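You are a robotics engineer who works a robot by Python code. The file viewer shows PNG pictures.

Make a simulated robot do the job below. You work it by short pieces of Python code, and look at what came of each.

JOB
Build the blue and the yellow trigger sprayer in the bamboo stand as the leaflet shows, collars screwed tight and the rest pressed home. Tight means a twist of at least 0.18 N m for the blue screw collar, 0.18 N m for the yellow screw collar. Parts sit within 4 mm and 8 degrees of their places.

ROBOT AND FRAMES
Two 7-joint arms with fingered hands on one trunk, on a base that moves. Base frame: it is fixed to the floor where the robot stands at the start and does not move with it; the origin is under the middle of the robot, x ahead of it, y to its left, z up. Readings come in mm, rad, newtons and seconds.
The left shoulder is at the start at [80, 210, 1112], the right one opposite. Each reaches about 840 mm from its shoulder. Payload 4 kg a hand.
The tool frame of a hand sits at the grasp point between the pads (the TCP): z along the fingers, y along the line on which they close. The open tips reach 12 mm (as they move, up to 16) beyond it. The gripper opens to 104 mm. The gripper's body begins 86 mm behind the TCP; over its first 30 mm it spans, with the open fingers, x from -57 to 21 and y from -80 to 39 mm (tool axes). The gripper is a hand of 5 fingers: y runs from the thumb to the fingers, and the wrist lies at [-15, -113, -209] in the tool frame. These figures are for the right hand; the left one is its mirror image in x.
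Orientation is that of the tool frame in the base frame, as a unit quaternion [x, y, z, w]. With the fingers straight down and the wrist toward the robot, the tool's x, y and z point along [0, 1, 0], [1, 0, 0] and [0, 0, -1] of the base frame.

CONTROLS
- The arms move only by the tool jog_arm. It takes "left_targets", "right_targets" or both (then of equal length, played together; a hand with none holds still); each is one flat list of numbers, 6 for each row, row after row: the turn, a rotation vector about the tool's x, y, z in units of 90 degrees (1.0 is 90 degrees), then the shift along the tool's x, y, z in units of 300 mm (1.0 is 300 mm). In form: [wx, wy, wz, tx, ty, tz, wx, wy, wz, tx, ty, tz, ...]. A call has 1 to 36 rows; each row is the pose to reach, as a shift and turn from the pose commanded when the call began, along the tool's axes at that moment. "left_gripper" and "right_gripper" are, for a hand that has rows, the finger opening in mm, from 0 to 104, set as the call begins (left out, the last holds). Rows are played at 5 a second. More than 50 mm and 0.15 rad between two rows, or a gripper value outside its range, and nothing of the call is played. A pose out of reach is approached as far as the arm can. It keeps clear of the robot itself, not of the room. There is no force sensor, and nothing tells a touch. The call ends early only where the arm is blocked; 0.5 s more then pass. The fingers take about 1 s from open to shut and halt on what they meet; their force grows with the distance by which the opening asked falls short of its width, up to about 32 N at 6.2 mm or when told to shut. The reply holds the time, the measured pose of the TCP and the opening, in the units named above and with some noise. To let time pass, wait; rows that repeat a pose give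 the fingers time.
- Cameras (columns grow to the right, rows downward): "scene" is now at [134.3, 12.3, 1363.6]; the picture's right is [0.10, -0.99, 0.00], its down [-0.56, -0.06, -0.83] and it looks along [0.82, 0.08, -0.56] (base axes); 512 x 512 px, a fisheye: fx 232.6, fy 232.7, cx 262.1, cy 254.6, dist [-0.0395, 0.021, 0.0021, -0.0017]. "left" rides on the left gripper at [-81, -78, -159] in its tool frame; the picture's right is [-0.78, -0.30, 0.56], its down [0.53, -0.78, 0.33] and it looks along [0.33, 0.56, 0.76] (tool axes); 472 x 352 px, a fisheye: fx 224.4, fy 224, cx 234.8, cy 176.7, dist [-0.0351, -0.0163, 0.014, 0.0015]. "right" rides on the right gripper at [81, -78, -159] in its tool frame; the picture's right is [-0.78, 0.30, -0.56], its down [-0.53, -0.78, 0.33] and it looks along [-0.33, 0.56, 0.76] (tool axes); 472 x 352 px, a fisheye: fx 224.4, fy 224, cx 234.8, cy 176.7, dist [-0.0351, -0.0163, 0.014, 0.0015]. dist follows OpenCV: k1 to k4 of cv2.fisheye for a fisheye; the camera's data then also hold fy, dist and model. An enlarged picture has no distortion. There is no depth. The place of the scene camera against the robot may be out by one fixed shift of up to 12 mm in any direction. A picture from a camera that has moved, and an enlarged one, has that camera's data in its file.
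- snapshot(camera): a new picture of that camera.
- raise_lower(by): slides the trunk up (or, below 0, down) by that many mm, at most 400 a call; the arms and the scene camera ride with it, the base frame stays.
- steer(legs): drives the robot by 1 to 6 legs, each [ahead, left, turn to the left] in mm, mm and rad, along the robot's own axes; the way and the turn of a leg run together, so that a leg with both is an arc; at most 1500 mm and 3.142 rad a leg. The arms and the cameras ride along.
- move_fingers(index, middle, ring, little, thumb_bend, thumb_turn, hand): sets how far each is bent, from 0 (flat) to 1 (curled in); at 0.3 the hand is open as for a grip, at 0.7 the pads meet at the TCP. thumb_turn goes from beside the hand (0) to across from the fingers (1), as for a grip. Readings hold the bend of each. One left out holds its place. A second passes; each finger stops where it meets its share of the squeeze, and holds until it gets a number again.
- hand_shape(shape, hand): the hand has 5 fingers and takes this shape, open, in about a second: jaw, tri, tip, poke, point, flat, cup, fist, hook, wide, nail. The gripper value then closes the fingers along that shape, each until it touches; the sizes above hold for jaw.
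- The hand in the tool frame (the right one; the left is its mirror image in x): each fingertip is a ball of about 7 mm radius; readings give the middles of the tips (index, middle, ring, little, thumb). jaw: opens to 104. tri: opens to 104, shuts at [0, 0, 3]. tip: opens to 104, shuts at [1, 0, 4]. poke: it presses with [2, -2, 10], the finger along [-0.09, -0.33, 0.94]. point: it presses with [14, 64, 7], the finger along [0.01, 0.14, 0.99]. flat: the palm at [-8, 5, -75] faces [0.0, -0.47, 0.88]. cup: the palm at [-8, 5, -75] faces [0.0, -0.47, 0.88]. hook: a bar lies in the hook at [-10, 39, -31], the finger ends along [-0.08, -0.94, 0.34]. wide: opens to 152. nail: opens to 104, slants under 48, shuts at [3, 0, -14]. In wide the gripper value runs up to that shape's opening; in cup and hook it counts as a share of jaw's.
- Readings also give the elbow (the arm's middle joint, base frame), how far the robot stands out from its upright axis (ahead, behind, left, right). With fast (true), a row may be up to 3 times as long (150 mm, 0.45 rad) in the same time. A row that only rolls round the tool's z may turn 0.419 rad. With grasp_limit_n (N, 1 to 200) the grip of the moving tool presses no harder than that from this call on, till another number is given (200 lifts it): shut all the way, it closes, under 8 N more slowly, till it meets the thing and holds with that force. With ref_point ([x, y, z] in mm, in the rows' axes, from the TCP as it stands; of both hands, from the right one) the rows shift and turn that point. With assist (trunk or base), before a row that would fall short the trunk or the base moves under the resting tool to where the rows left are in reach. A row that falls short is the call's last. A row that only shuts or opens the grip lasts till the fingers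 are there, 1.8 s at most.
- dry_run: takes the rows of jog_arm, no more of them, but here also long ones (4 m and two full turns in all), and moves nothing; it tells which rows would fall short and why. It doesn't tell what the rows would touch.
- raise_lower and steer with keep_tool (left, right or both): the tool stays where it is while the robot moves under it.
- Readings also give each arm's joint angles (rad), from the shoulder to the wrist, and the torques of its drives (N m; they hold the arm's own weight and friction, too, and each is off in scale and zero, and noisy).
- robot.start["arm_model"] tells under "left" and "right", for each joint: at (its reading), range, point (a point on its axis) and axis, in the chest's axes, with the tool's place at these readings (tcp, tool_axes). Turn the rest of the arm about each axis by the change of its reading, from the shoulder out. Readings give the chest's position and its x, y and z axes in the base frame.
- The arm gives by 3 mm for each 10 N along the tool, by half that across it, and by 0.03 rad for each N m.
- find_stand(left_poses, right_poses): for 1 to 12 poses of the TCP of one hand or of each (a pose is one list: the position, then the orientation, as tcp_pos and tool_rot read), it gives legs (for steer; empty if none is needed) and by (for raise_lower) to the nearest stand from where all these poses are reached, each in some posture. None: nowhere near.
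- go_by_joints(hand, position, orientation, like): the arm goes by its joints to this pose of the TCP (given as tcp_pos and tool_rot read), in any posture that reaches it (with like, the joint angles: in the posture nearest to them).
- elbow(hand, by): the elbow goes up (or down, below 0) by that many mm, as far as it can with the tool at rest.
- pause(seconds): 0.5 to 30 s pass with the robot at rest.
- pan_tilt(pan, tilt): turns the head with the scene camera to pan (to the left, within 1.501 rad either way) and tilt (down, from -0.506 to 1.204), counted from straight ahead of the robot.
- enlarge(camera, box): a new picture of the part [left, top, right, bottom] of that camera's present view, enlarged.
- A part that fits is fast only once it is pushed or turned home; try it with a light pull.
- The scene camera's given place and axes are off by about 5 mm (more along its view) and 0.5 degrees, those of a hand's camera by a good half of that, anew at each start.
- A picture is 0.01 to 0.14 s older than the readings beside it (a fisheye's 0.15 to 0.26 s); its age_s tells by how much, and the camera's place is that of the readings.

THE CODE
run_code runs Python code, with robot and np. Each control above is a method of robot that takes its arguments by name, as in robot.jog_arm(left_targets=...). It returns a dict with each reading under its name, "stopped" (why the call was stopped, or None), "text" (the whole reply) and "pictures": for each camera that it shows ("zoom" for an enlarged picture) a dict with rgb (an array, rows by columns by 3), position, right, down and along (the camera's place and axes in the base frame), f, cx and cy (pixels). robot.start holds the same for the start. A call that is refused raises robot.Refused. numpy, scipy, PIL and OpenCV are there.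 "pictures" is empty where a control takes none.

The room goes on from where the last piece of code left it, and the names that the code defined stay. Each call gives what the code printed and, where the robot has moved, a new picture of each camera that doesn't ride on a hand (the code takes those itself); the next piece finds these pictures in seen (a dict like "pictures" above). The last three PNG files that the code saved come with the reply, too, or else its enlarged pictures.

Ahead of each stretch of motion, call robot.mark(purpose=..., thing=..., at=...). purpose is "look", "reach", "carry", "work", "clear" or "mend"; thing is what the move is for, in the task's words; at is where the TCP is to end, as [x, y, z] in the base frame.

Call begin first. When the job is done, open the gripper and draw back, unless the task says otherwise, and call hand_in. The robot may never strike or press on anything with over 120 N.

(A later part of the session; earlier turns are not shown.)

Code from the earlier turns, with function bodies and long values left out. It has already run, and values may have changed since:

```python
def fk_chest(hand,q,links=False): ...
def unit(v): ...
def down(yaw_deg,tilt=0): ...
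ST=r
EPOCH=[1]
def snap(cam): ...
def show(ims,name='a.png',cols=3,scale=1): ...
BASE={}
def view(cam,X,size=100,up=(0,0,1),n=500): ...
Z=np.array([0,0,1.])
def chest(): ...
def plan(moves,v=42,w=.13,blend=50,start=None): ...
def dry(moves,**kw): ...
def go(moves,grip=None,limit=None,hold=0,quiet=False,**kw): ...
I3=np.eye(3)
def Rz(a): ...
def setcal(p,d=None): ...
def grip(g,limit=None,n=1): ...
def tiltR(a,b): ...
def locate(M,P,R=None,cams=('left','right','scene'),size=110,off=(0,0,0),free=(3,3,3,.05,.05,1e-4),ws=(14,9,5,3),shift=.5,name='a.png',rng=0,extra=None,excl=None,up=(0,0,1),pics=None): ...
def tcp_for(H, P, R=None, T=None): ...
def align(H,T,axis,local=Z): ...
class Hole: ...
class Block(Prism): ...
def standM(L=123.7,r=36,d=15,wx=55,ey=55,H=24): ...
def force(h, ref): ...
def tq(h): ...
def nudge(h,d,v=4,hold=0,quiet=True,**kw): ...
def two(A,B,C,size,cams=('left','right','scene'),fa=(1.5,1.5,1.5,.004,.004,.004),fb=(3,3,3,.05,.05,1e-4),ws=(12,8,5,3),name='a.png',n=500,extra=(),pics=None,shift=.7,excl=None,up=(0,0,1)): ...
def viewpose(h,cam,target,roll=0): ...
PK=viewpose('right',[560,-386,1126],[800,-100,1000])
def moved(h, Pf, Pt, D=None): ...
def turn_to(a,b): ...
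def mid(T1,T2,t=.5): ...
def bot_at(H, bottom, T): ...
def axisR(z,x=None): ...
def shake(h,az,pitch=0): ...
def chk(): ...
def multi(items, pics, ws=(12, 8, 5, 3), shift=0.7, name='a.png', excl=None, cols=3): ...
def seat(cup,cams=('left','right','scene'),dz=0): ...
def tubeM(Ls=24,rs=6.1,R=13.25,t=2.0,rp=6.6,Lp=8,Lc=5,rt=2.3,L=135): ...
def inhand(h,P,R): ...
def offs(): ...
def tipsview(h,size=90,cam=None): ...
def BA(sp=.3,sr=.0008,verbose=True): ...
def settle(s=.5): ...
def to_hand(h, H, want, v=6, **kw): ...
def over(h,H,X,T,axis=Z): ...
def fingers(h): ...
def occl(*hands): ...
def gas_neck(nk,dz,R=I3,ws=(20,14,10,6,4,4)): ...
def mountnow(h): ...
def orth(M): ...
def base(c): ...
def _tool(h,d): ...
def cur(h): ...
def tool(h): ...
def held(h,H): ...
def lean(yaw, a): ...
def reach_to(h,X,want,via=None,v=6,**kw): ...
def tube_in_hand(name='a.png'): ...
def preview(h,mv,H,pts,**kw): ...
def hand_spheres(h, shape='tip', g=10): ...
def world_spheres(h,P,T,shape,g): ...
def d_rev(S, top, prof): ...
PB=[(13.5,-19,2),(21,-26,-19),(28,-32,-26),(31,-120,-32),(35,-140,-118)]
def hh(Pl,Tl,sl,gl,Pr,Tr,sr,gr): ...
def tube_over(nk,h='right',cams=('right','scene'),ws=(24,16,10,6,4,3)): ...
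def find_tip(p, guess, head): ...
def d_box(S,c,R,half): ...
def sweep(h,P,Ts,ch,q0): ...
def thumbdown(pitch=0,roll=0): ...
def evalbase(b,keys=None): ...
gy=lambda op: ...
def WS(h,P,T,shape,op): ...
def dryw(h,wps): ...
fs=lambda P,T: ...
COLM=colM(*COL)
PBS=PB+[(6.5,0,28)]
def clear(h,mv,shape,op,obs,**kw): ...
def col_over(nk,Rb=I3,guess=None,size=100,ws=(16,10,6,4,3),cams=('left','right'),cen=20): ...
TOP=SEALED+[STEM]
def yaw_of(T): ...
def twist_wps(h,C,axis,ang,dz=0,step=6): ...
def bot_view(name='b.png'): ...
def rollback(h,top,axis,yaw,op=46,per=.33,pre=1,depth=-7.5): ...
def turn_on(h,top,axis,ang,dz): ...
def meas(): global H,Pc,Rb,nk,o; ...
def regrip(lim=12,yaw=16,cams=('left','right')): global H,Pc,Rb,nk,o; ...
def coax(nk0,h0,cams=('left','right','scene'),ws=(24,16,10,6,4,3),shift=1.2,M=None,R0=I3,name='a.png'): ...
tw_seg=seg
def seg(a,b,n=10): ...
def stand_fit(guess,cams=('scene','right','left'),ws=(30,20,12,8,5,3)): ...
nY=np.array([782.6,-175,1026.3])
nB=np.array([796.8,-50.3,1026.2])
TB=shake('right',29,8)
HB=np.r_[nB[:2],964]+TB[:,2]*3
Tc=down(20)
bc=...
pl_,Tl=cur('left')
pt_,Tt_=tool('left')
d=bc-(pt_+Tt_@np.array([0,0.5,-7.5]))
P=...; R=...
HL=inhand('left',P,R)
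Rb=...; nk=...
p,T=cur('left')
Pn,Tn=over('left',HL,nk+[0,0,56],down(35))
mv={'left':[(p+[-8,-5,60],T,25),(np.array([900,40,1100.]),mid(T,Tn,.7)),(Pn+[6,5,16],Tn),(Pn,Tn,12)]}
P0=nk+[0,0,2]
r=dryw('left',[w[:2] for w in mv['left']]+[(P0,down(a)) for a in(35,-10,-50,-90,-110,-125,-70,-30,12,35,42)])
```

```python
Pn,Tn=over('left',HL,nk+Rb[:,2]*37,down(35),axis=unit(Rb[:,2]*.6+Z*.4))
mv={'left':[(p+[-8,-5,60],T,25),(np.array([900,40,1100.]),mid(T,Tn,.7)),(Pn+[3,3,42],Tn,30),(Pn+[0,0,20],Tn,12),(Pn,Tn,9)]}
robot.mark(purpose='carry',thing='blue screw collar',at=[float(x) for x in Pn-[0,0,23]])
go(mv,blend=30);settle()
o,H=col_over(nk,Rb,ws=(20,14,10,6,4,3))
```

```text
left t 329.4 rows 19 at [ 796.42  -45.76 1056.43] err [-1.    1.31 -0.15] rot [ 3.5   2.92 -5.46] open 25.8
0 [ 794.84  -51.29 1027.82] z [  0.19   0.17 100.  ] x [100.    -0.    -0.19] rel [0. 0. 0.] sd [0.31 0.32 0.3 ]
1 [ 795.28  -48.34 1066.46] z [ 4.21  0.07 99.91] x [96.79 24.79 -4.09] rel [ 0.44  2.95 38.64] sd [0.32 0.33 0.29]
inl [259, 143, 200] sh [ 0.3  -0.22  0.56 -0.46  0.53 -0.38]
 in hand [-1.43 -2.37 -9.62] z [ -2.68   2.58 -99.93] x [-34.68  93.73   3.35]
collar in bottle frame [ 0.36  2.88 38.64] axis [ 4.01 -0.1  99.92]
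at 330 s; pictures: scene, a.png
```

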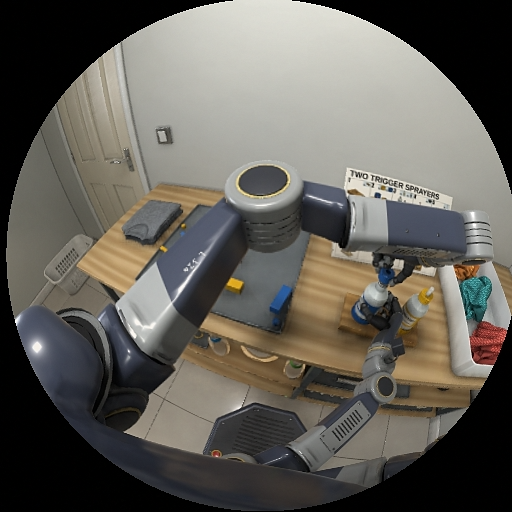

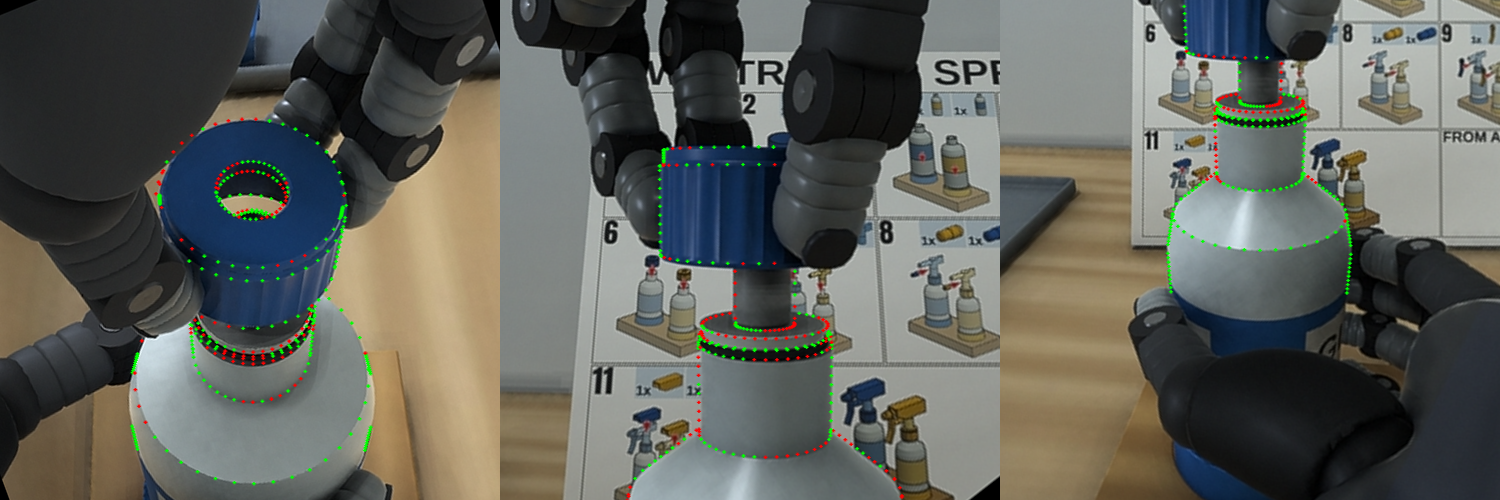

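```python
nk,Rb=o[0];Pc,Rc=o[1];axb=unit(np.array([.005,.005,1]));HL=H
Pn,Tn=moved('left',Pc,nk+axb*33.5,turn_to(Rc[:,2],unit(axb*.75+Rc[:,2]*.25)))
go({'left':[(Pn,Tn,3)]},blend=4);settle()
o,H=col_over(nk,Rb)
```

```text
left t 331.2 rows 2 at [ 796.63  -47.36 1052.11] err [0.28 1.35 0.42] rot [ 1.44 -2.62  0.66] open 25.8
0 [ 794.55  -51.54 1028.24] z [  0.15  -0.02 100.  ] x [100.    -0.    -0.15] rel [0. 0. 0.] sd [0.3  0.32 0.29]
1 [ 795.21  -50.36 1061.3 ] z [  0.46  -0.24 100.  ] x [96.87 24.84 -0.38] rel [ 0.66  1.17 33.06] sd [0.31 0.33 0.28]
inl [243, 180, 209] sh [ 0.04 -0.65  0.47 -0.16  0.49 -0.14]
 in hand [-1.95 -2.65 -9.38] z [ -2.65   1.7  -99.95] x [-34.71  93.75   2.52]
collar in bottle frame [ 0.61  1.18 33.06] axis [  0.31  -0.21 100.  ]
at 332 s; pictures: scene, a.png
```

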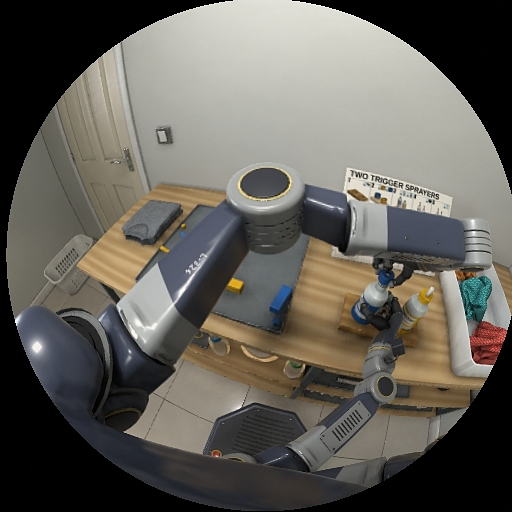

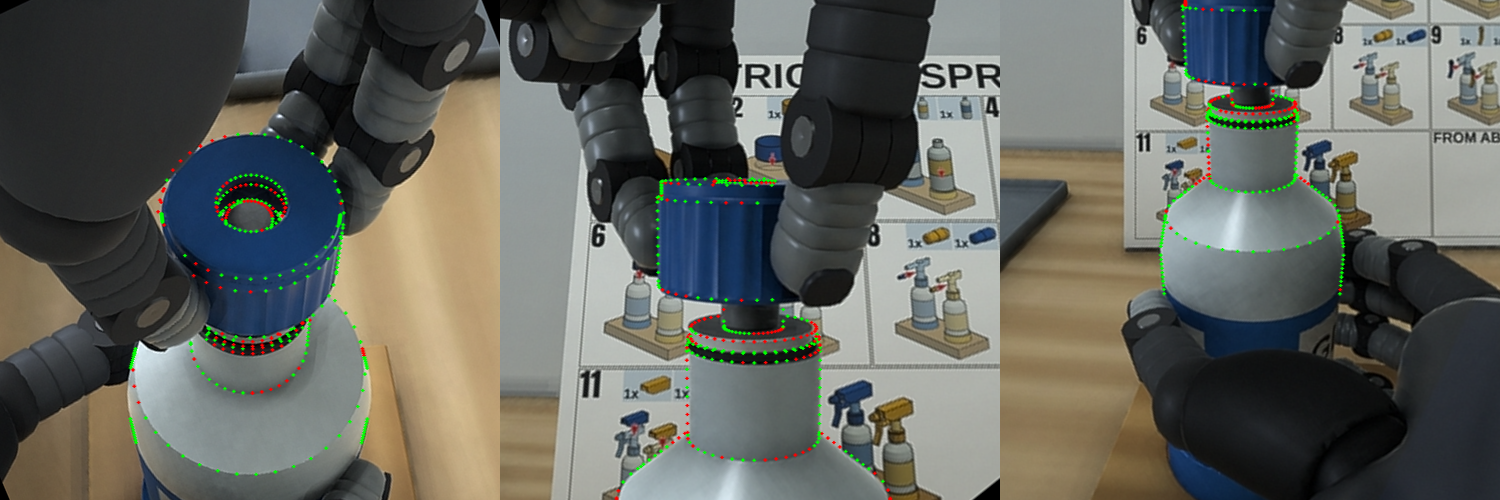

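```python
nk,Rb=o[0];Pc,Rc=o[1];HL=H
p,T=cur('left');t0=tq('left')
d=nk+Rb[:,2]*10.5-Pc
go({'left':[(p+[-.6,-1.2,-2],T,3),(p+d,T,5)]},blend=2);settle();print(force('left',t0))
o,H=col_over(nk,Rb,cen=4,size=70,ws=(20,14,9,6,4,3))
```

```text
left t 333.4 rows 6 at [ 796.24  -49.61 1031.45] err [ 0.39 -1.09  2.09] rot [ 0.7  -2.24  1.1 ] open 26.8
[-0.19  0.76  4.77]
0 [ 794.67  -51.55 1027.7 ] z [  0.07   0.39 100.  ] x [100.    -0.    -0.07] rel [0. 0. 0.] sd [0.24 0.31 0.26]
1 [ 794.16  -52.13 1041.8 ] z [ -0.04   0.35 100.  ] x [96.84 24.92 -0.04] rel [-0.51 -0.58 14.1 ] sd [0.25 0.31 0.27]
inl [201, 136, 216] sh [ 0.69 -0.21  0.24 -0.05  0.24 -0.2 ]
 in hand [ -1.06  -2.97 -10.42] z [ -1.94   1.79 -99.97] x [-34.71  93.75   2.35]
collar in bottle frame [-0.52 -0.64 14.09] axis [ -0.12  -0.04 100.  ]
at 334 s; pictures: scene, a.png
```

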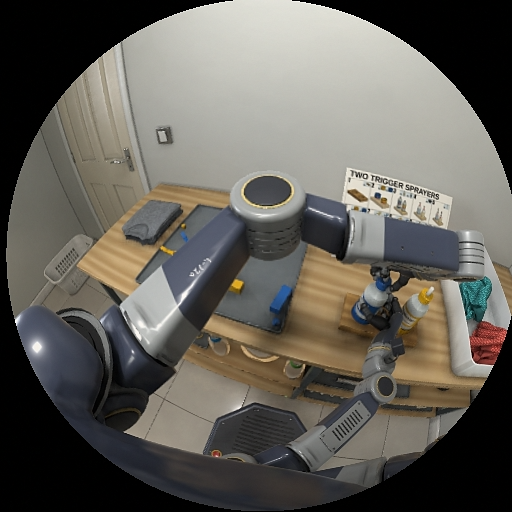

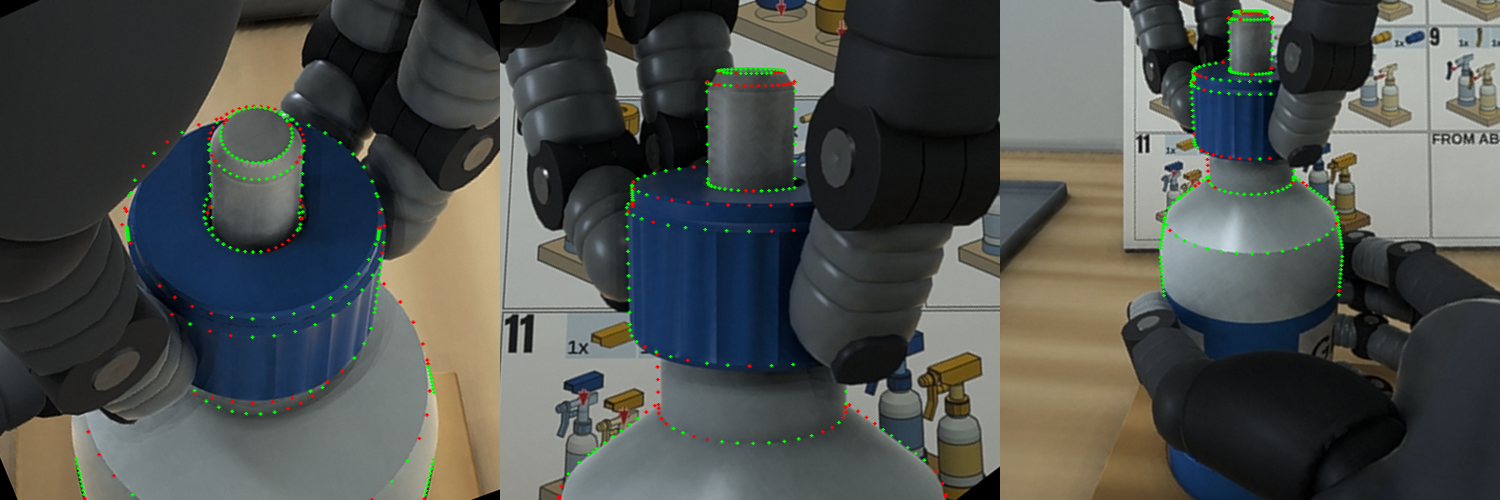

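```python
nk,Rb=o[0];Pc=o[1][0];axb=unit(np.array([.003,.004,1]));REST=np.r_[nk[:2],0]
robot.mark(purpose='work',thing='blue screw collar',at=[float(x) for x in cur('left')[0]])
print(yaw_of(cur('left')[1]))
turn_on('left',Pc,axb,-160,-1.0);settle()
nk,Rb,Pc,hc=coax(nk,12.8);TOT=160;print(tq('left')[4:])
LAB=[view('scene',np.r_[nk[:2],945],110)['rgb']]
if hc<13.4:
    regrip(14,yaw=35)
    turn_on('left',Pc,axb,-160,-1.6);settle();TOT+=160
    nk,Rb,Pc,hc=coax(nk,hc-1.33);print(tq('left')[4:])
    LAB.append(view('scene',np.r_[nk[:2],945],110)['rgb']);show(LAB[-2:],'b.png',2)
```

```text
34.767811426239255
left t 338.4 rows 21 at [ 793.53  -53.54 1029.51] err [ 0.55  1.73 -0.93] rot [-2.26 -2.84  5.91] open 25.8
neck [ 795.13  -52.27 1026.4 ] axis [-0.81 -0.8  99.99] collar h 12.78 sd 0.05 inl [205, 177, 186, 242]
[0.71 0.29 0.09]
back None 341.8 yaw 34.906717767425164 err [-0.38 -1.68 -0.7 ]
0 [ 794.57  -51.21 1027.17] z [  0.38  -0.36 100.  ] x [100.     0.    -0.38] rel [0. 0. 0.] sd [0.23 0.32 0.27]
1 [ 794.7   -51.65 1039.67] z [-0.64 -1.57 99.99] x [100.    -0.01   0.64] rel [ 0.13 -0.44 12.51] sd [0.24 0.31 0.28]
inl [212, 177, 241] sh [ 1.21  0.23  0.16 -0.39  0.17 -0.53]
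 in hand [ 0.92  0.92 -8.71] z [ -1.39  -2.26 -99.96] x [-57.23  82.    -1.06]
collar in bottle frame [ 0.08 -0.4  12.51] axis [-1.02 -1.21 99.99]
grip 34.4 [[-8.3, 23.7, 4.7], [9.2, 23.9, 5.3], [24.8, -6.6, -55.5], [36.5, -8.4, -61.7], [-0.3, -26.0, 2.7]]
left t 347.3 rows 21 at [ 798.26  -50.18 1030.62] err [1.34 0.67 0.72] rot [-7.95  7.18 -3.78] open 25.8
neck [ 797.76  -50.85 1027.16] axis [ 2.16  0.02 99.98] collar h 11.39 sd 0.05 inl [189, 156, 174, 228]
[ 0.13  0.29 -0.04]
at 348 s; pictures: scene, a.png, b.png
```

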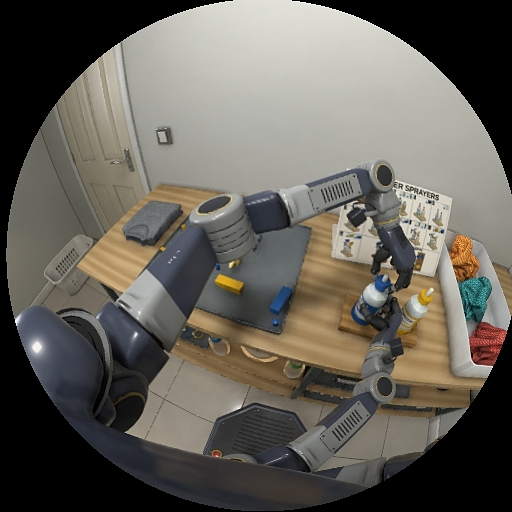

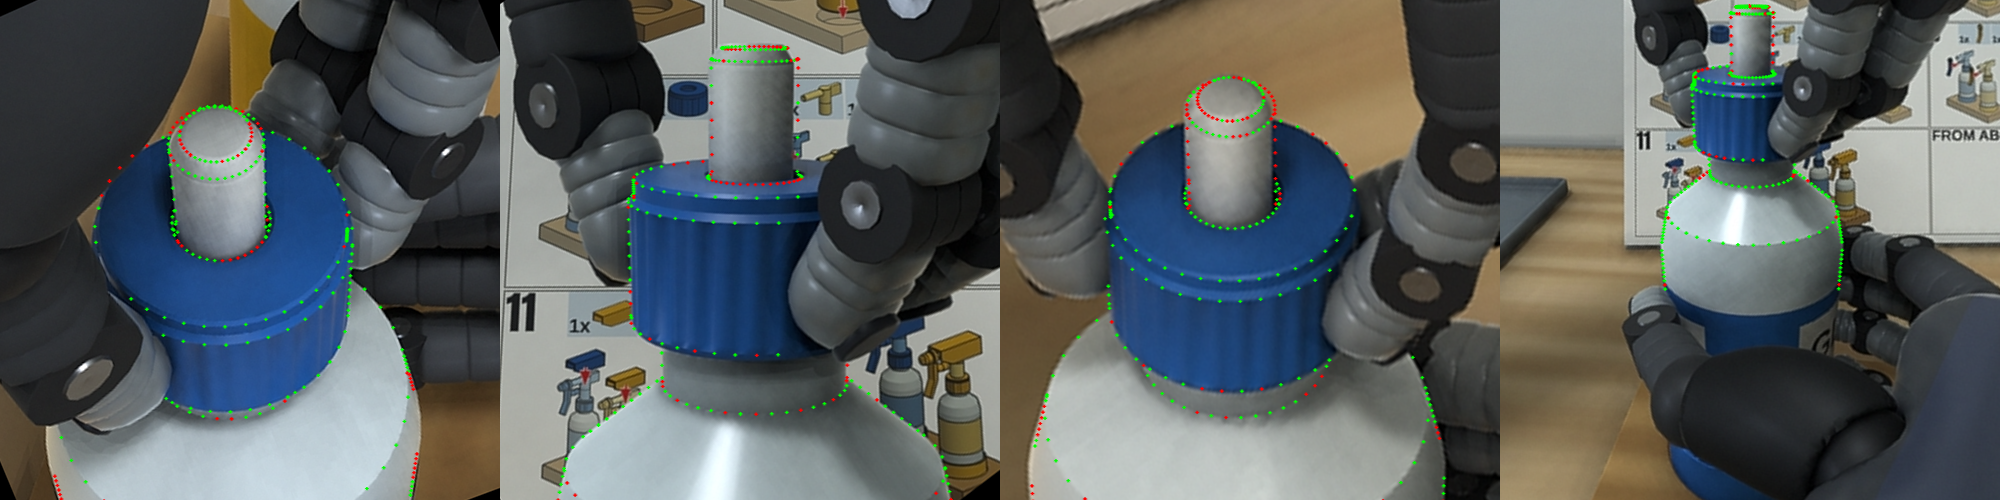

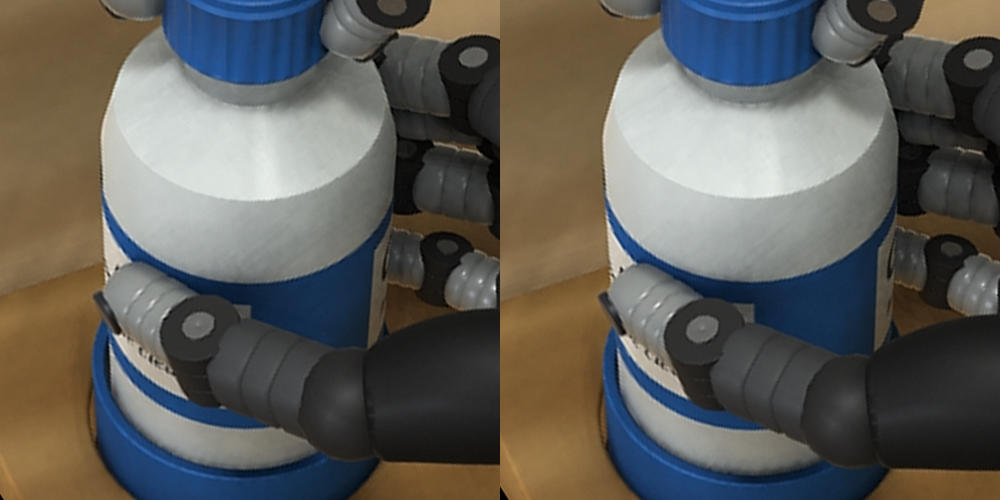

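```python
for k in range(3):
    regrip(14,yaw=35)
    turn_on('left',Pc,axb,-160,-1.6);settle();TOT+=160
    h0=hc;nk,Rb,Pc,hc=coax(nk,hc-1.33);print('TOT',TOT,tq('left')[4:])
    if abs(h0-hc-1.33)>.6 or tq('left')[6]<-.3: break
LAB.append(view('scene',np.r_[nk[:2],945],110)['rgb']);show(LAB[-2:],'b.png',2)
```

```text
back None 350.8 yaw 35.380850077550626 err [ 1.27 -0.73 -1.39]
0 [ 795.31  -52.87 1027.98] z [-0.25 -1.23 99.99] x [100.    -0.     0.25] rel [0. 0. 0.] sd [0.24 0.31 0.27]
1 [ 794.86  -53.59 1039.6 ] z [-0.7  -1.03 99.99] x [100.   -0.    0.7] rel [-0.45 -0.72 11.62] sd [0.25 0.31 0.27]
inl [191, 149, 212] sh [ 0.15  0.52  0.21 -0.51  0.18 -0.72]
 in hand [-0.42 -1.83 -9.95] z [  -0.35   -0.93 -100.  ] x [-57.9   81.53  -0.55]
collar in bottle frame [-0.42 -0.58 11.63] axis [ -0.45   0.2  100.  ]
grip 35.4 [[-8.9, 24.8, 3.7], [7.6, 23.6, 3.6], [24.4, -7.6, -54.6], [37.5, -9.8, -61.6], [-0.3, -26.1, 3.0]]
left t 356.3 rows 21 at [ 797.08  -52.16 1031.97] err [1.14 0.79 1.48] rot [-1.02  1.32 -1.14] open 27.8
neck [ 797.74  -54.18 1027.55] axis [ 1.86 -2.39 99.95] collar h 10.02 sd 0.05 inl [196, 137, 159, 240]
TOT 480 [ 0.39  0.87 -0.14]
back None 359.7 yaw 35.146569210862 err [-1.52 -0.48 -1.2 ]
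0 [ 794.05  -52.4  1026.71] z [ -0.41  -0.65 100.  ] x [100.    -0.     0.41] rel [0. 0. 0.] sd [0.23 0.32 0.28]
1 [ 794.12  -53.01 1036.74] z [-0.99 -0.28 99.99] x [100.    -0.     0.99] rel [ 0.06 -0.62 10.03] sd [0.24 0.31 0.28]
inl [199, 163, 252] sh [-0.5   0.49  0.18 -0.53  0.12 -0.62]
 in hand [ 0.33  1.04 -7.87] z [   0.47   -0.39 -100.  ] x [-57.56  81.77  -0.59]
collar in bottle frame [ 0.11 -0.55 10.03] axis [ -0.58   0.36 100.  ]
grip 27.7 [[-9.5, 19.6, 3.5], [8.7, 20.6, 4.9], [24.9, -6.3, -57.7], [35.9, -8.4, -63.8], [0.1, -22.2, 2.9]]
left t 366.0 rows 21 at [ 792.96  -51.53 1028.4 ] err [0.28 0.54 0.54] rot [-7.27  3.68  3.54] open 26.3
neck [ 793.82  -52.23 1026.71] axis [  0.14  -0.57 100.  ] collar h 8.54 sd 0.05 inl [189, 146, 164, 223]
TOT 640 [0.59 0.31 0.1 ]
back None 369.5 yaw 35.10774540892014 err [-1.49  0.64  0.14]
0 [ 793.12  -52.62 1026.86] z [-1.16 -1.2  99.99] x [99.99 -0.01  1.16] rel [0. 0. 0.] sd [0.24 0.31 0.27]
1 [ 792.97  -53.33 1035.58] z [-1.91 -1.21 99.97] x [99.98 -0.01  1.91] rel [-0.15 -0.71  8.72] sd [0.25 0.31 0.27]
inl [218, 159, 237] sh [-0.71  0.05  0.41 -0.55  0.37 -0.68]
 in hand [-1.1  -0.51 -7.69] z [ -0.23  -2.31 -99.97] x [-57.52  81.78  -1.76]
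collar in bottle frame [-0.05 -0.6   8.73] axis [ -0.75  -0.01 100.  ]
grip 34.5 [[-8.0, 23.3, 4.4], [7.3, 24.7, 4.0], [25.0, -7.0, -54.1], [37.4, -8.3, -62.7], [0.7, -26.4, 2.6]]
left t 375.0 rows 21 at [ 789.88  -52.53 1024.62] err [-0.99  0.7  -1.45] rot [3.34 2.45 2.16] open 26.3
neck [ 791.31  -53.73 1027.09] axis [-3.08 -1.39 99.94] collar h 7.26 sd 0.06 inl [181, 138, 153, 225]
TOT 800 [1.03 0.2  0.14]
at 376 s; pictures: scene, a.png, b.png
```

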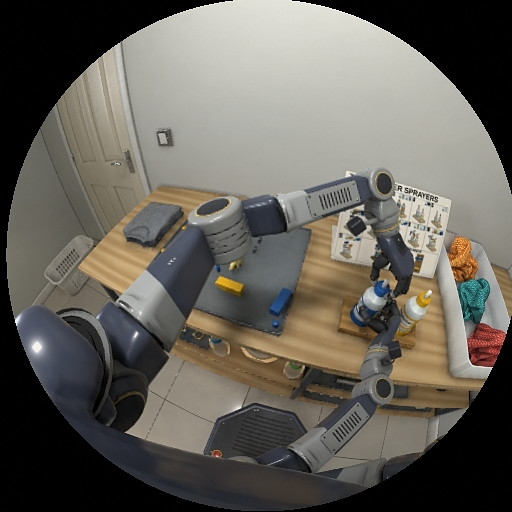

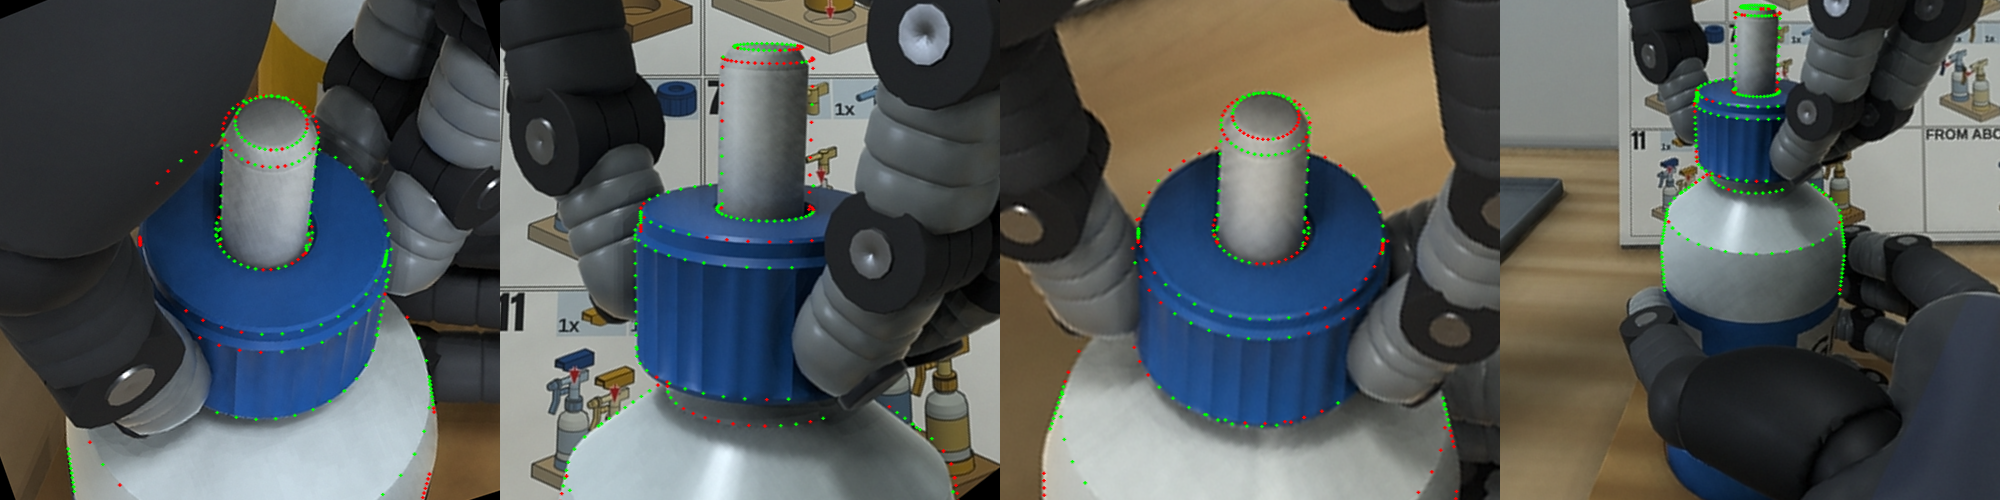

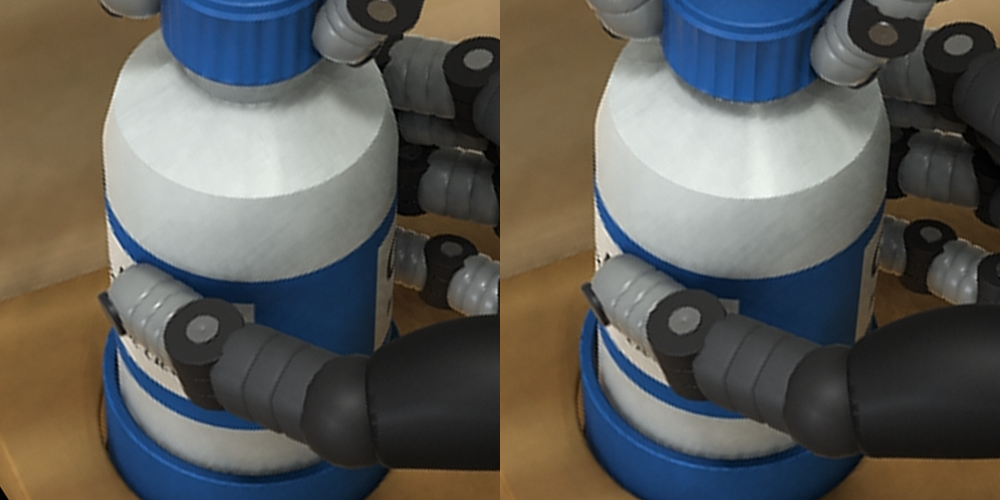

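```python
regrip(18,yaw=35)
q=np.array(ST['left_joint angles']);P_,T_,pts,axs=fk_chest('left',q,True);print('j7 axis in tool',T_.T@axs[6],'offset',np.cross(axs[6],P_-pts[6]))
base=[];tot=0
for a in(-55,-14,-12,-12,-12,-12,-12):
    t7=tw_seg(a,a/140 if tot<60 else 0);tot-=a;base.append(t7)
    if t7<min(base[0],0)-.27 : break
settle();print(tot,tq('left'))
nk,Rb,Pc,hc=coax(nk,6.8,cams=('left','right'))
LAB.append(view('scene',np.r_[nk[:2],945],110)['rgb']);show(LAB[-2:],'b.png',2)
```

```text
back None 378.6 yaw 35.111606128943265 err [-0.32 -1.5   1.7 ]
0 [ 793.67  -53.69 1028.11] z [-0.15 -1.42 99.99] x [100.    -0.     0.15] rel [0. 0. 0.] sd [0.23 0.33 0.29]
1 [ 793.74  -54.3  1035.54] z [-1.1  -1.14 99.99] x [99.99 -0.01  1.1 ] rel [ 0.08 -0.62  7.43] sd [0.24 0.32 0.29]
inl [177, 164, 210] sh [ 0.29  1.11 -0.03 -0.94 -0.08 -1.08]
 in hand [-0.31  0.92 -7.  ] z [ -0.71  -2.1  -99.98] x [-57.52  81.79  -1.3 ]
collar in bottle frame [ 0.09 -0.51  7.44] axis [ -0.95   0.29 100.  ]
grip 29.0 [[-8.9, 20.2, 3.7], [8.8, 20.1, 4.2], [25.0, -7.3, -57.4], [35.9, -8.2, -63.9], [-1.2, -22.1, 3.3]]
j7 axis in tool [-0.  -0.6 -0.8] offset [ 31.1  -20.5    9.17]
Traceback (most recent call last):
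  File "code164", line 5, in <module>
    t7=tw_seg(a,a/140 if tot<60 else 0);tot-=a;base.append(t7)
  File "code148", line 3, in seg
    p,T=cur('left');pt_,_=tool('left')
        ~~~^^^^^^^^
  File "code80", line 9, in cur
    def cur(h): return _tool(h,np.zeros(6))
                       ~~~~~^^^^^^^^^^^^^^^
  File "code80", line 8, in _tool
    b=setcal(base(h),d);T=camR(b).T@MOUNT[h][1];P=b['position']-T@MOUNT[h][0];setcal(b);return P,T
             ~~~~^^^
TypeError: 'list' object is not callable
at 380 s; pictures: scene, a.png
```

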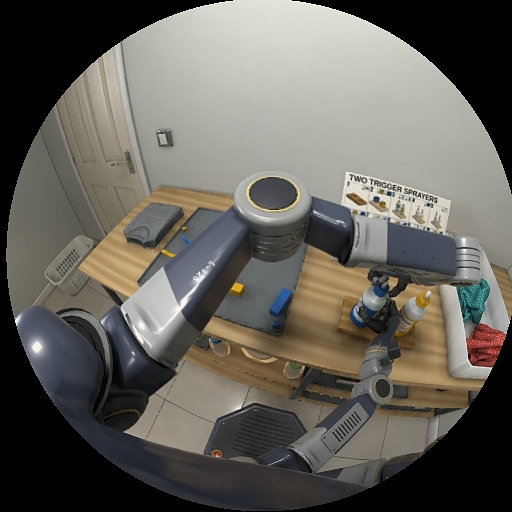

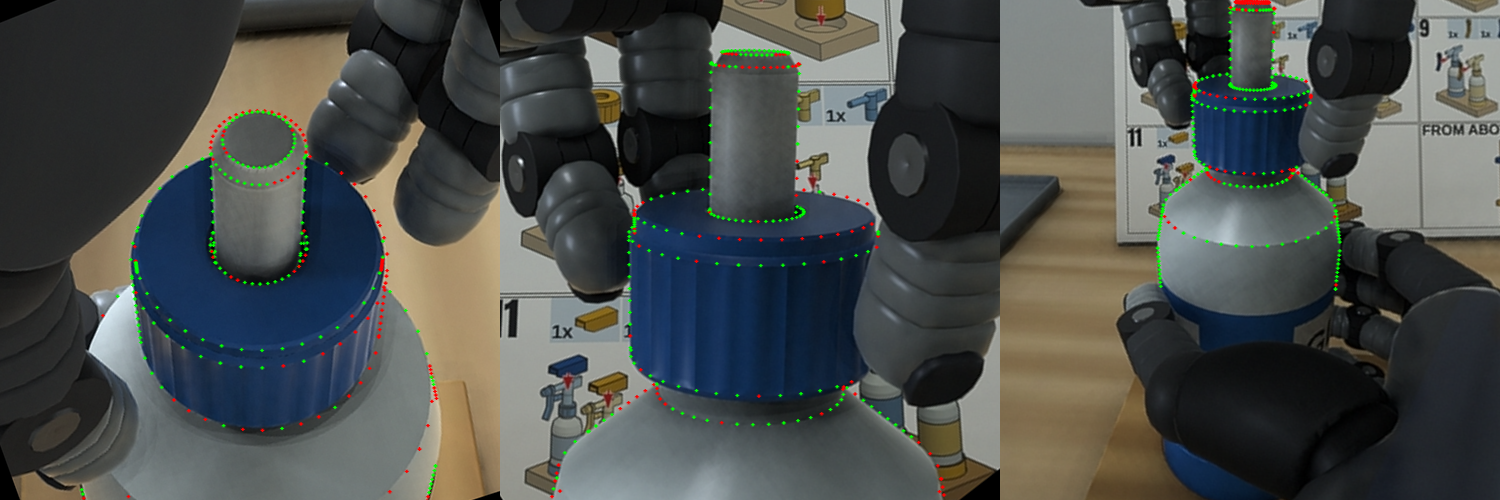

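```python
def base(cam):
    if BASE.get(cam,{}).get('ep')!=EPOCH[0]: BASE[cam]=snap(cam)
    return BASE[cam]
import types
FN={k:v for k,v in globals().items() if isinstance(v,types.FunctionType)}
print(sorted(FN)); print(cur('left')[0],ST['left_tcp_pos'])
def wrench(h,dq,at=None):
    q=np.array(ST[h+'_joint angles']);P_,T_,pts,axs=fk_chest(h,q,True);cR=chest()[1]
    J=np.c_[np.cross(axs,(P_-pts)/1000),axs];W=np.array([1,1,1,1,4,4,10.])
    x=np.linalg.lstsq(J*W[:,None],dq*W,rcond=None)[0];return cR@x[:3],cR@x[3:]
REC=[];tot=0
for a in(-55,-14,-12,-12,-12,-12,-12):
    t7=tw_seg(a,a/140 if tot<60 else 0);tot-=a;REC.append(tq('left'))
    if len(REC)>1: print('   step wrench',*wrench('left',REC[-1]-REC[-2]))
    th=ST['left_fingertips'][4][0]
    if t7<min(REC[0][6],0)-.25 or th<-4: break
settle();print(tot,tq('left'))
nk,Rb,Pc,hc=coax(nk,6.8,cams=('left','right'))
LAB.append(view('scene',np.r_[nk[:2],945],110)['rgb']);show(LAB[-2:],'b.png',2)
```

```text
['BA', 'Rz', 'WS', '_tool', 'align', 'ang', 'axisR', 'base', 'bodyM', 'botM', 'bot_at', 'bot_view', 'camR', 'cat', 'chest', 'chest_at', 'chk', 'circ', 'clear', 'coax', 'cobs', 'colM', 'col_over', 'cupM', 'cur', 'd_box', 'd_rev', 'dense', 'down', 'dry', 'dryw', 'ease', 'edges', 'evalbase', 'find_tip', 'fingers', 'fit', 'fk_chest', 'force', 'frame', 'fs', 'gasM', 'gas_neck', 'gaussian_filter', 'go', 'grid', 'grip', 'gy', 'hand_spheres', 'held', 'hh', 'ik', 'inhand', 'inpoly', 'jline', 'lean', 'least_squares', 'locate', 'look', 'map_coordinates', 'meas', 'mid', 'mosaic', 'mountnow', 'moved', 'multi', 'nozM', 'nudge', 'occl', 'offs', 'onz', 'orth', 'over', 'part_edges', 'perp', 'pfit', 'pisM', 'plan', 'pose', 'preview', 'proj', 'quat', 'ray', 'reach_to', 'regrip', 'reobs', 'rollback', 'rows', 'save', 'search', 'seat', 'seg',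 'setcal', 'settle', 'shake', 'show', 'sil', 'smooth', 'snap', 'standM', 'stand_fit', 'status', 'sweep', 'tag', 'tcp_for', 'thumbdown', 'ticks', 'tiltR', 'timing', 'tipsview', 'to_hand', 'tool', 'tq', 'tri', 'tubeM', 'tube_in_hand', 'tube_over', 'turn_on', 'turn_to', 'tw_seg', 'twist_wps', 'two', 'unit', 'upd', 'view', 'viewpose', 'virt', 'visible', 'warp', 'world_spheres', 'yaw_of', 'zoom']
[ 794.85  -53.97 1028.1 ] [795.0, -53.5, 1027.9]
yaw -20.1 tqL [-0.71  0.36  0.09] tqR [ 0.24 -0.62  0.11] tips [[-9.1, 18.6, 4.5], [8.8, 20.1, 4.2], [-0.5, -22.2, 3.3]]
yaw -33.9 tqL [-0.71  0.61  0.09] tqR [ 0.34 -0.53  0.06] tips [[-9.1, 18.6, 4.5], [8.8, 20.1, 4.2], [-0.2, -22.6, 2.0]]
   step wrench [ 0.71 -0.17 -0.88] [-0.23  0.05 -0.15]
yaw -45.7 tqL [-0.49  0.69  0.12] tqR [ 0.42 -0.6   0.05] tips [[-9.4, 20.1, 3.6], [9.5, 18.3, 3.5], [-1.2, -23.5, 3.1]]
   step wrench [-3.16  2.74 -0.33] [-0.67 -0.46 -0.01]
yaw -57.8 tqL [-0.27  0.88 -0.11] tqR [ 0.31 -0.7   0.06] tips [[-9.4, 20.1, 3.6], [10.1, 18.5, 3.8], [-3.6, -23.2, 2.9]]
   step wrench [-0.18  1.68 -2.6 ] [-0.73  0.05 -0.53]
yaw -69.6 tqL [ 0.02  0.71 -0.17] tqR [ 0.53 -0.71  0.12] tips [[-9.4, 20.1, 3.6], [9.2, 17.8, 3.8], [-3.6, -23.2, 2.9]]
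   step wrench [ 0.36 -1.61  1.69] [ 0.69  0.39 -0.23]
yaw -81.4 tqL [ 0.14  0.67 -0.38] tqR [ 0.52 -0.57  0.07] tips [[-9.4, 20.1, 3.6], [9.2, 17.8, 3.8], [-3.6, -23.2, 2.9]]
   step wrench [-0.34  1.87  1.74] [-0.22  0.02 -0.29]
117 [ 0.32 15.19  3.85  1.38  0.    0.68 -0.27]
neck [ 792.55  -53.81 1028.07] axis [-2.63 -2.08 99.94] collar h 6.70 sd 0.06 inl [181, 182, 221]
at 387 s; pictures: scene, a.png, b.png
```

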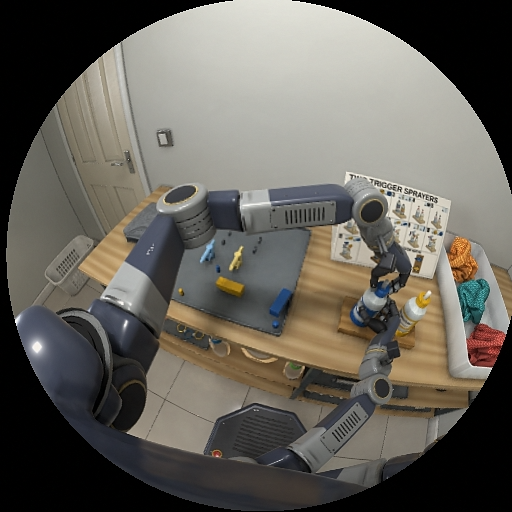

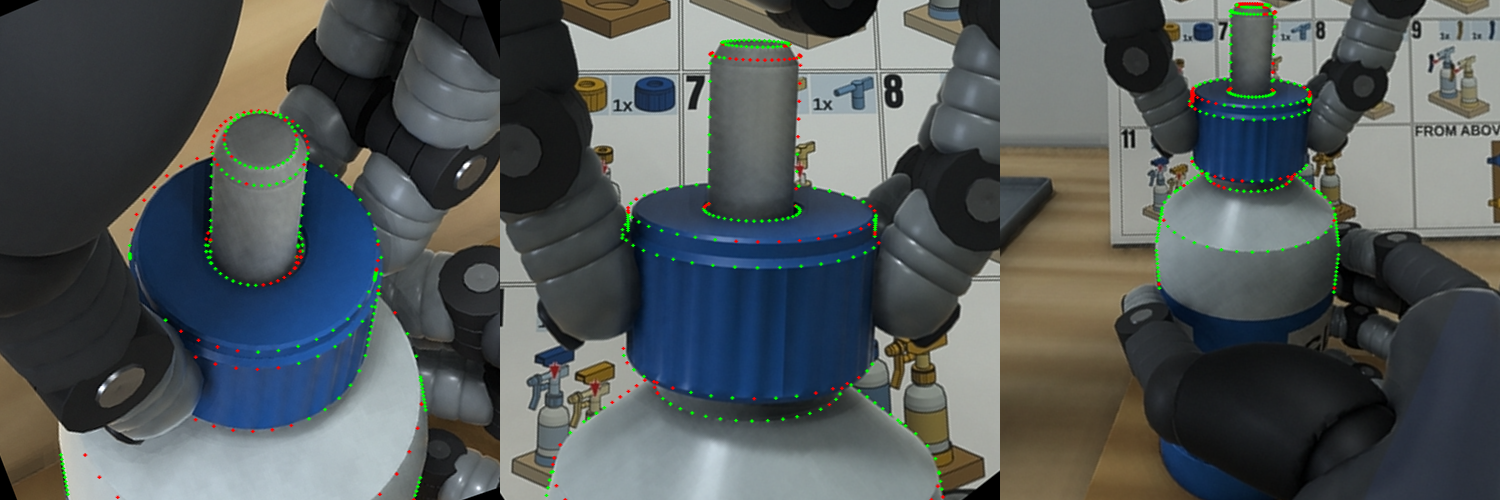

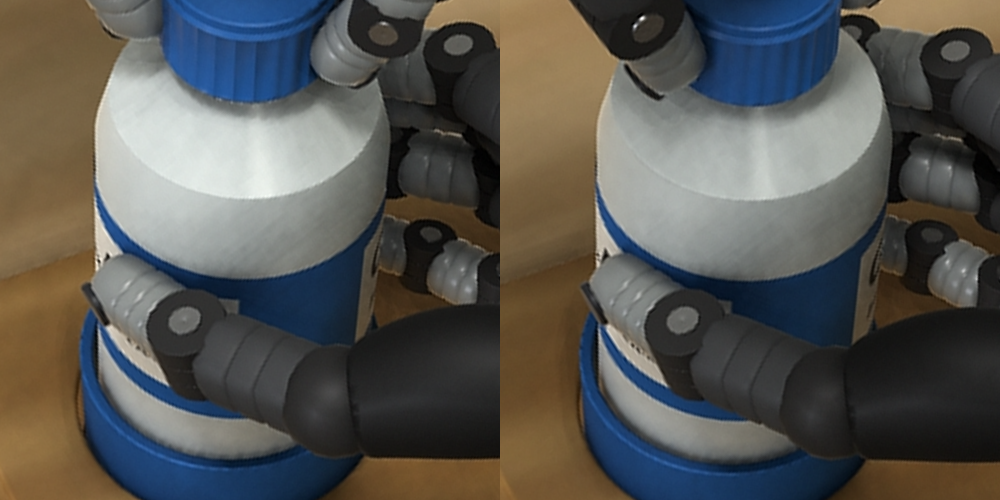

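```python
A0=[view(c,Pc-[0,0,10],50)['rgb'] for c in('left','right')]
tw_seg(-10,0);t1=tq('left')
A1=[view(c,Pc-[0,0,10],50)['rgb'] for c in('left','right')]
LAB.append(view('scene',np.r_[nk[:2],945],110)['rgb']);show(A0+[LAB[-2]]+A1+[LAB[-1]],'b.png',3)
```

```text
yaw -91.4 tqL [ 0.24  0.34 -0.37] tqR [ 0.54 -0.65  0.09] tips [[-9.4, 20.1, 3.6], [9.2, 17.8, 3.8], [-2.3, -23.0, 1.8]]
at 388 s; pictures: scene, b.png
```

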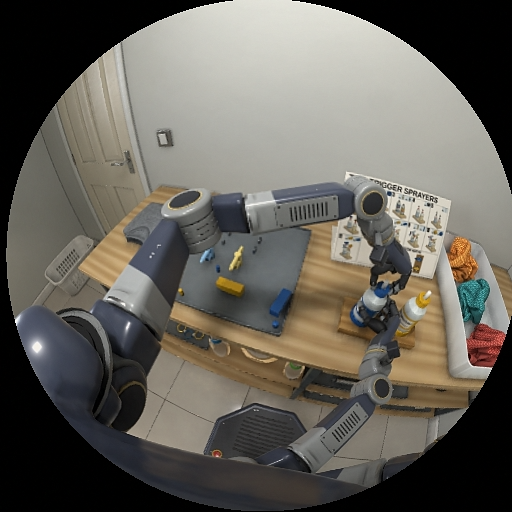

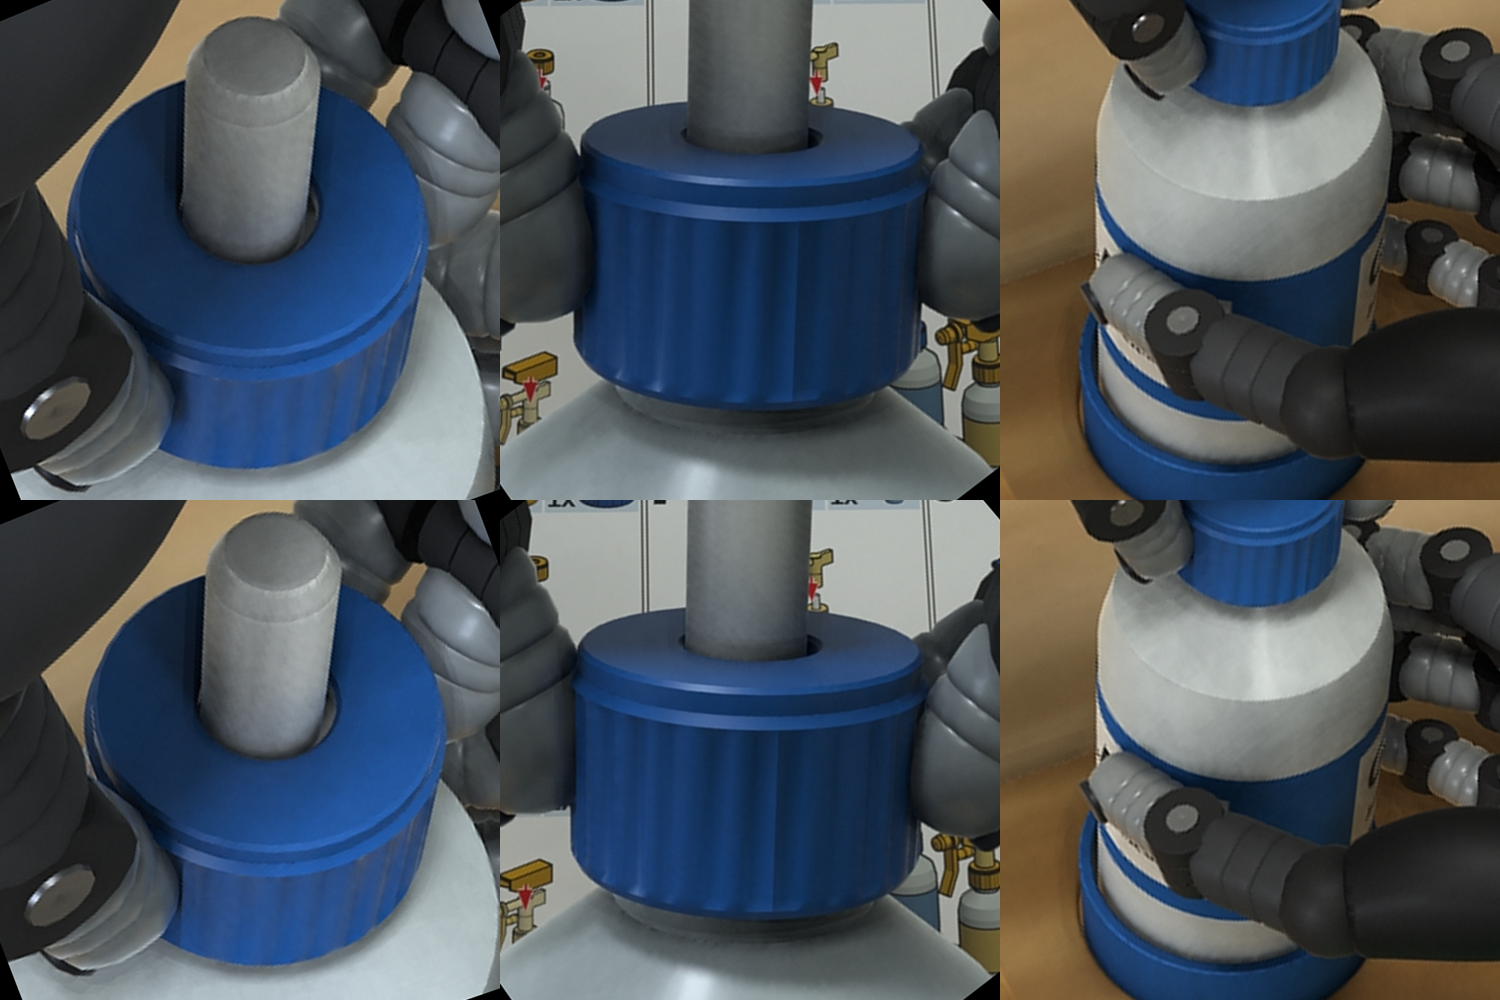

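```python
robot.mark(purpose='clear',thing='blue screw collar',at=[793.,-53.,1085.])
tr1=tq('right')
grip({'left':50},limit=200)
print(t1,tq('left'),wrench('left',t1-tq('left')));print(tr1,tq('right'),wrench('right',tr1-tq('right')))
show([view(c,Pc-[0,0,10],50)['rgb'] for c in('left','right')],'b.png',2)
```

```text
left t 389.5 open 51.1 tips [[-8.7, 32.2, 3.6], [8.2, 32.0, 4.4], [24.7, -6.4, -58.9], [35.8, -7.7, -61.5], [0.4, -32.8, 3.3]] at [794.6, -54.1, 1027.6]
[-0.09 15.59  3.44  1.48  0.24  0.34 -0.37] [ 0.2  16.23  3.91  1.07  0.19  0.59  0.08] (array([ 0.18,  0.6 , -1.53]), array([-0.19,  0.07, -0.58]))
[-1.27 -5.76 -3.22  4.99  0.54 -0.65  0.09] [-0.99 -5.51 -2.94  5.51  0.39 -0.26  0.12] (array([-0.52,  1.06, -2.04]), array([-0.07, -0.9 ,  0.04]))
at 390 s; pictures: scene, b.png
```

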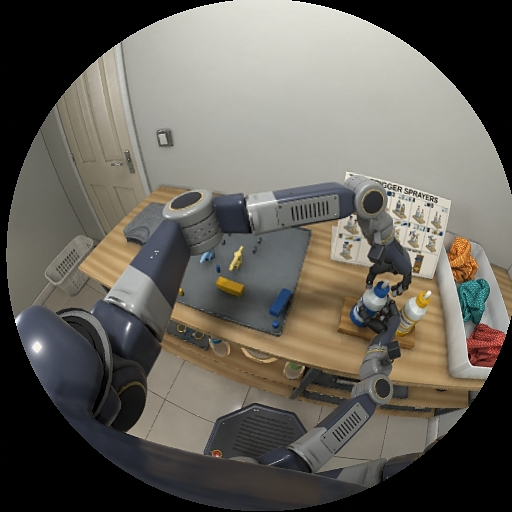

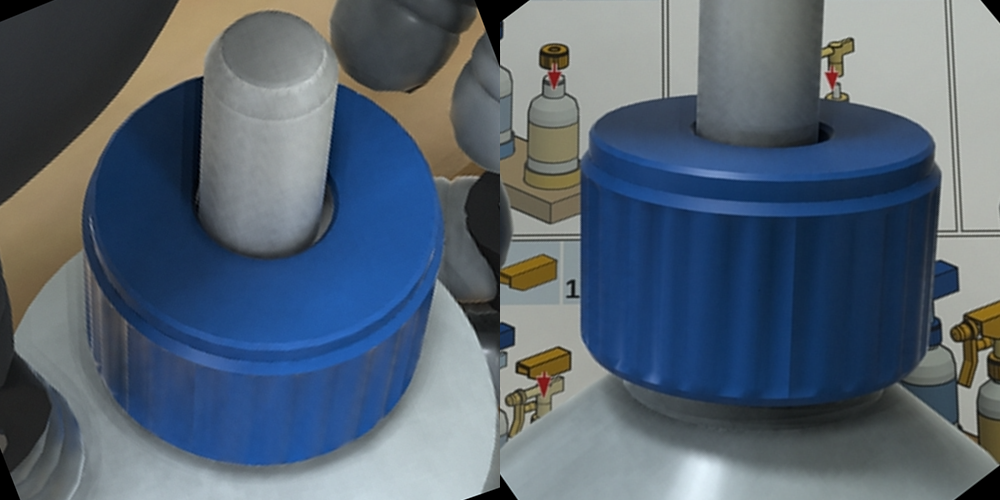

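```python
nB=np.array([794.,-53,1026.3]);PBC=PB+[(18,-14,7),(6.5,0,30)]
yb=np.array([913.6,340.6,916.]);Tb=down(-94.3)
p,T=cur('right');pl_,Tl=cur('left')
PK2=(np.array([722,-322,1085.]),PK[1])
mv={'right':[(p-T[:,2]*60,T,18),(np.array([680,-125,1010.]),mid(T,PK2[1],.2),30),(np.array([668,-235,1065.]),mid(T,PK2[1],.6)),PK2],
    'left':[(pl_+[0,0,55],Tl,20),(np.array([880,150,1075.]),Tb),(yb+[0,-5,85],Tb),(yb+[0,0,28],Tb,16)]}
clear('right',mv,'jaw',82,[(nY,PBC),(nB,PBC)],blend=30)
clear('left',mv,'tri',46,[(nB,PBC)],blend=30)
pl=plan(mv,blend=30);print([int(hh(a,b,'tri',gy(54),c,d,'jaw',gy(84))) for a,b,c,d in zip(*pl['left'],*pl['right'])])
r=dry(mv,blend=30)
```

```text
[9, 10, 10, 10, 11, 18, 28, 38, 48, 58, 71, 85, 95, 101, 105, 110, 116, 122, 126]
[9, 11, 19, 30, 51, 74, 97, 116, 131, 146, 163, 180, 191, 200, 207, 214, 222, 230, 235]
low [919, 921, 925, 930, 942, 947, 953, 959, 967, 976, 988, 1000, 1012, 1022, 1025, 1028, 1031, 1036, 1038]
[2, 10, 18, 12, 25, 58, 89, 123, 157, 188, 215, 244, 274, 305, 323, 327, 327, 329, 329]
low [1023, 1041, 1058, 1069, 1068, 1067, 1066, 1065, 1062, 1053, 1039, 1026, 1012, 999, 981, 967, 953, 939, 933]
[42, 59, 76, 96, 127, 171, 219, 266, 312, 357, 402, 449, 493, 536, 565, 578, 588, 599, 604]
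19 rows: every row is in reach
left fingertips at the last pose, as now bent (base frame): [[902.0, 309.0, 942.0], [920.0, 309.0, 942.0], [939.0, 346.0, 1004.0], [950.0, 347.0, 1008.0], [916.0, 374.0, 943.0]]
right fingertips at the last pose, as now bent (base frame): [[735.0, -299.0, 1105.0], [747.0, -309.0, 1106.0], [758.0, -322.0, 1109.0], [763.0, -339.0, 1116.0], [710.0, -337.0, 1054.0]]
at 390 s; pictures: scene
```

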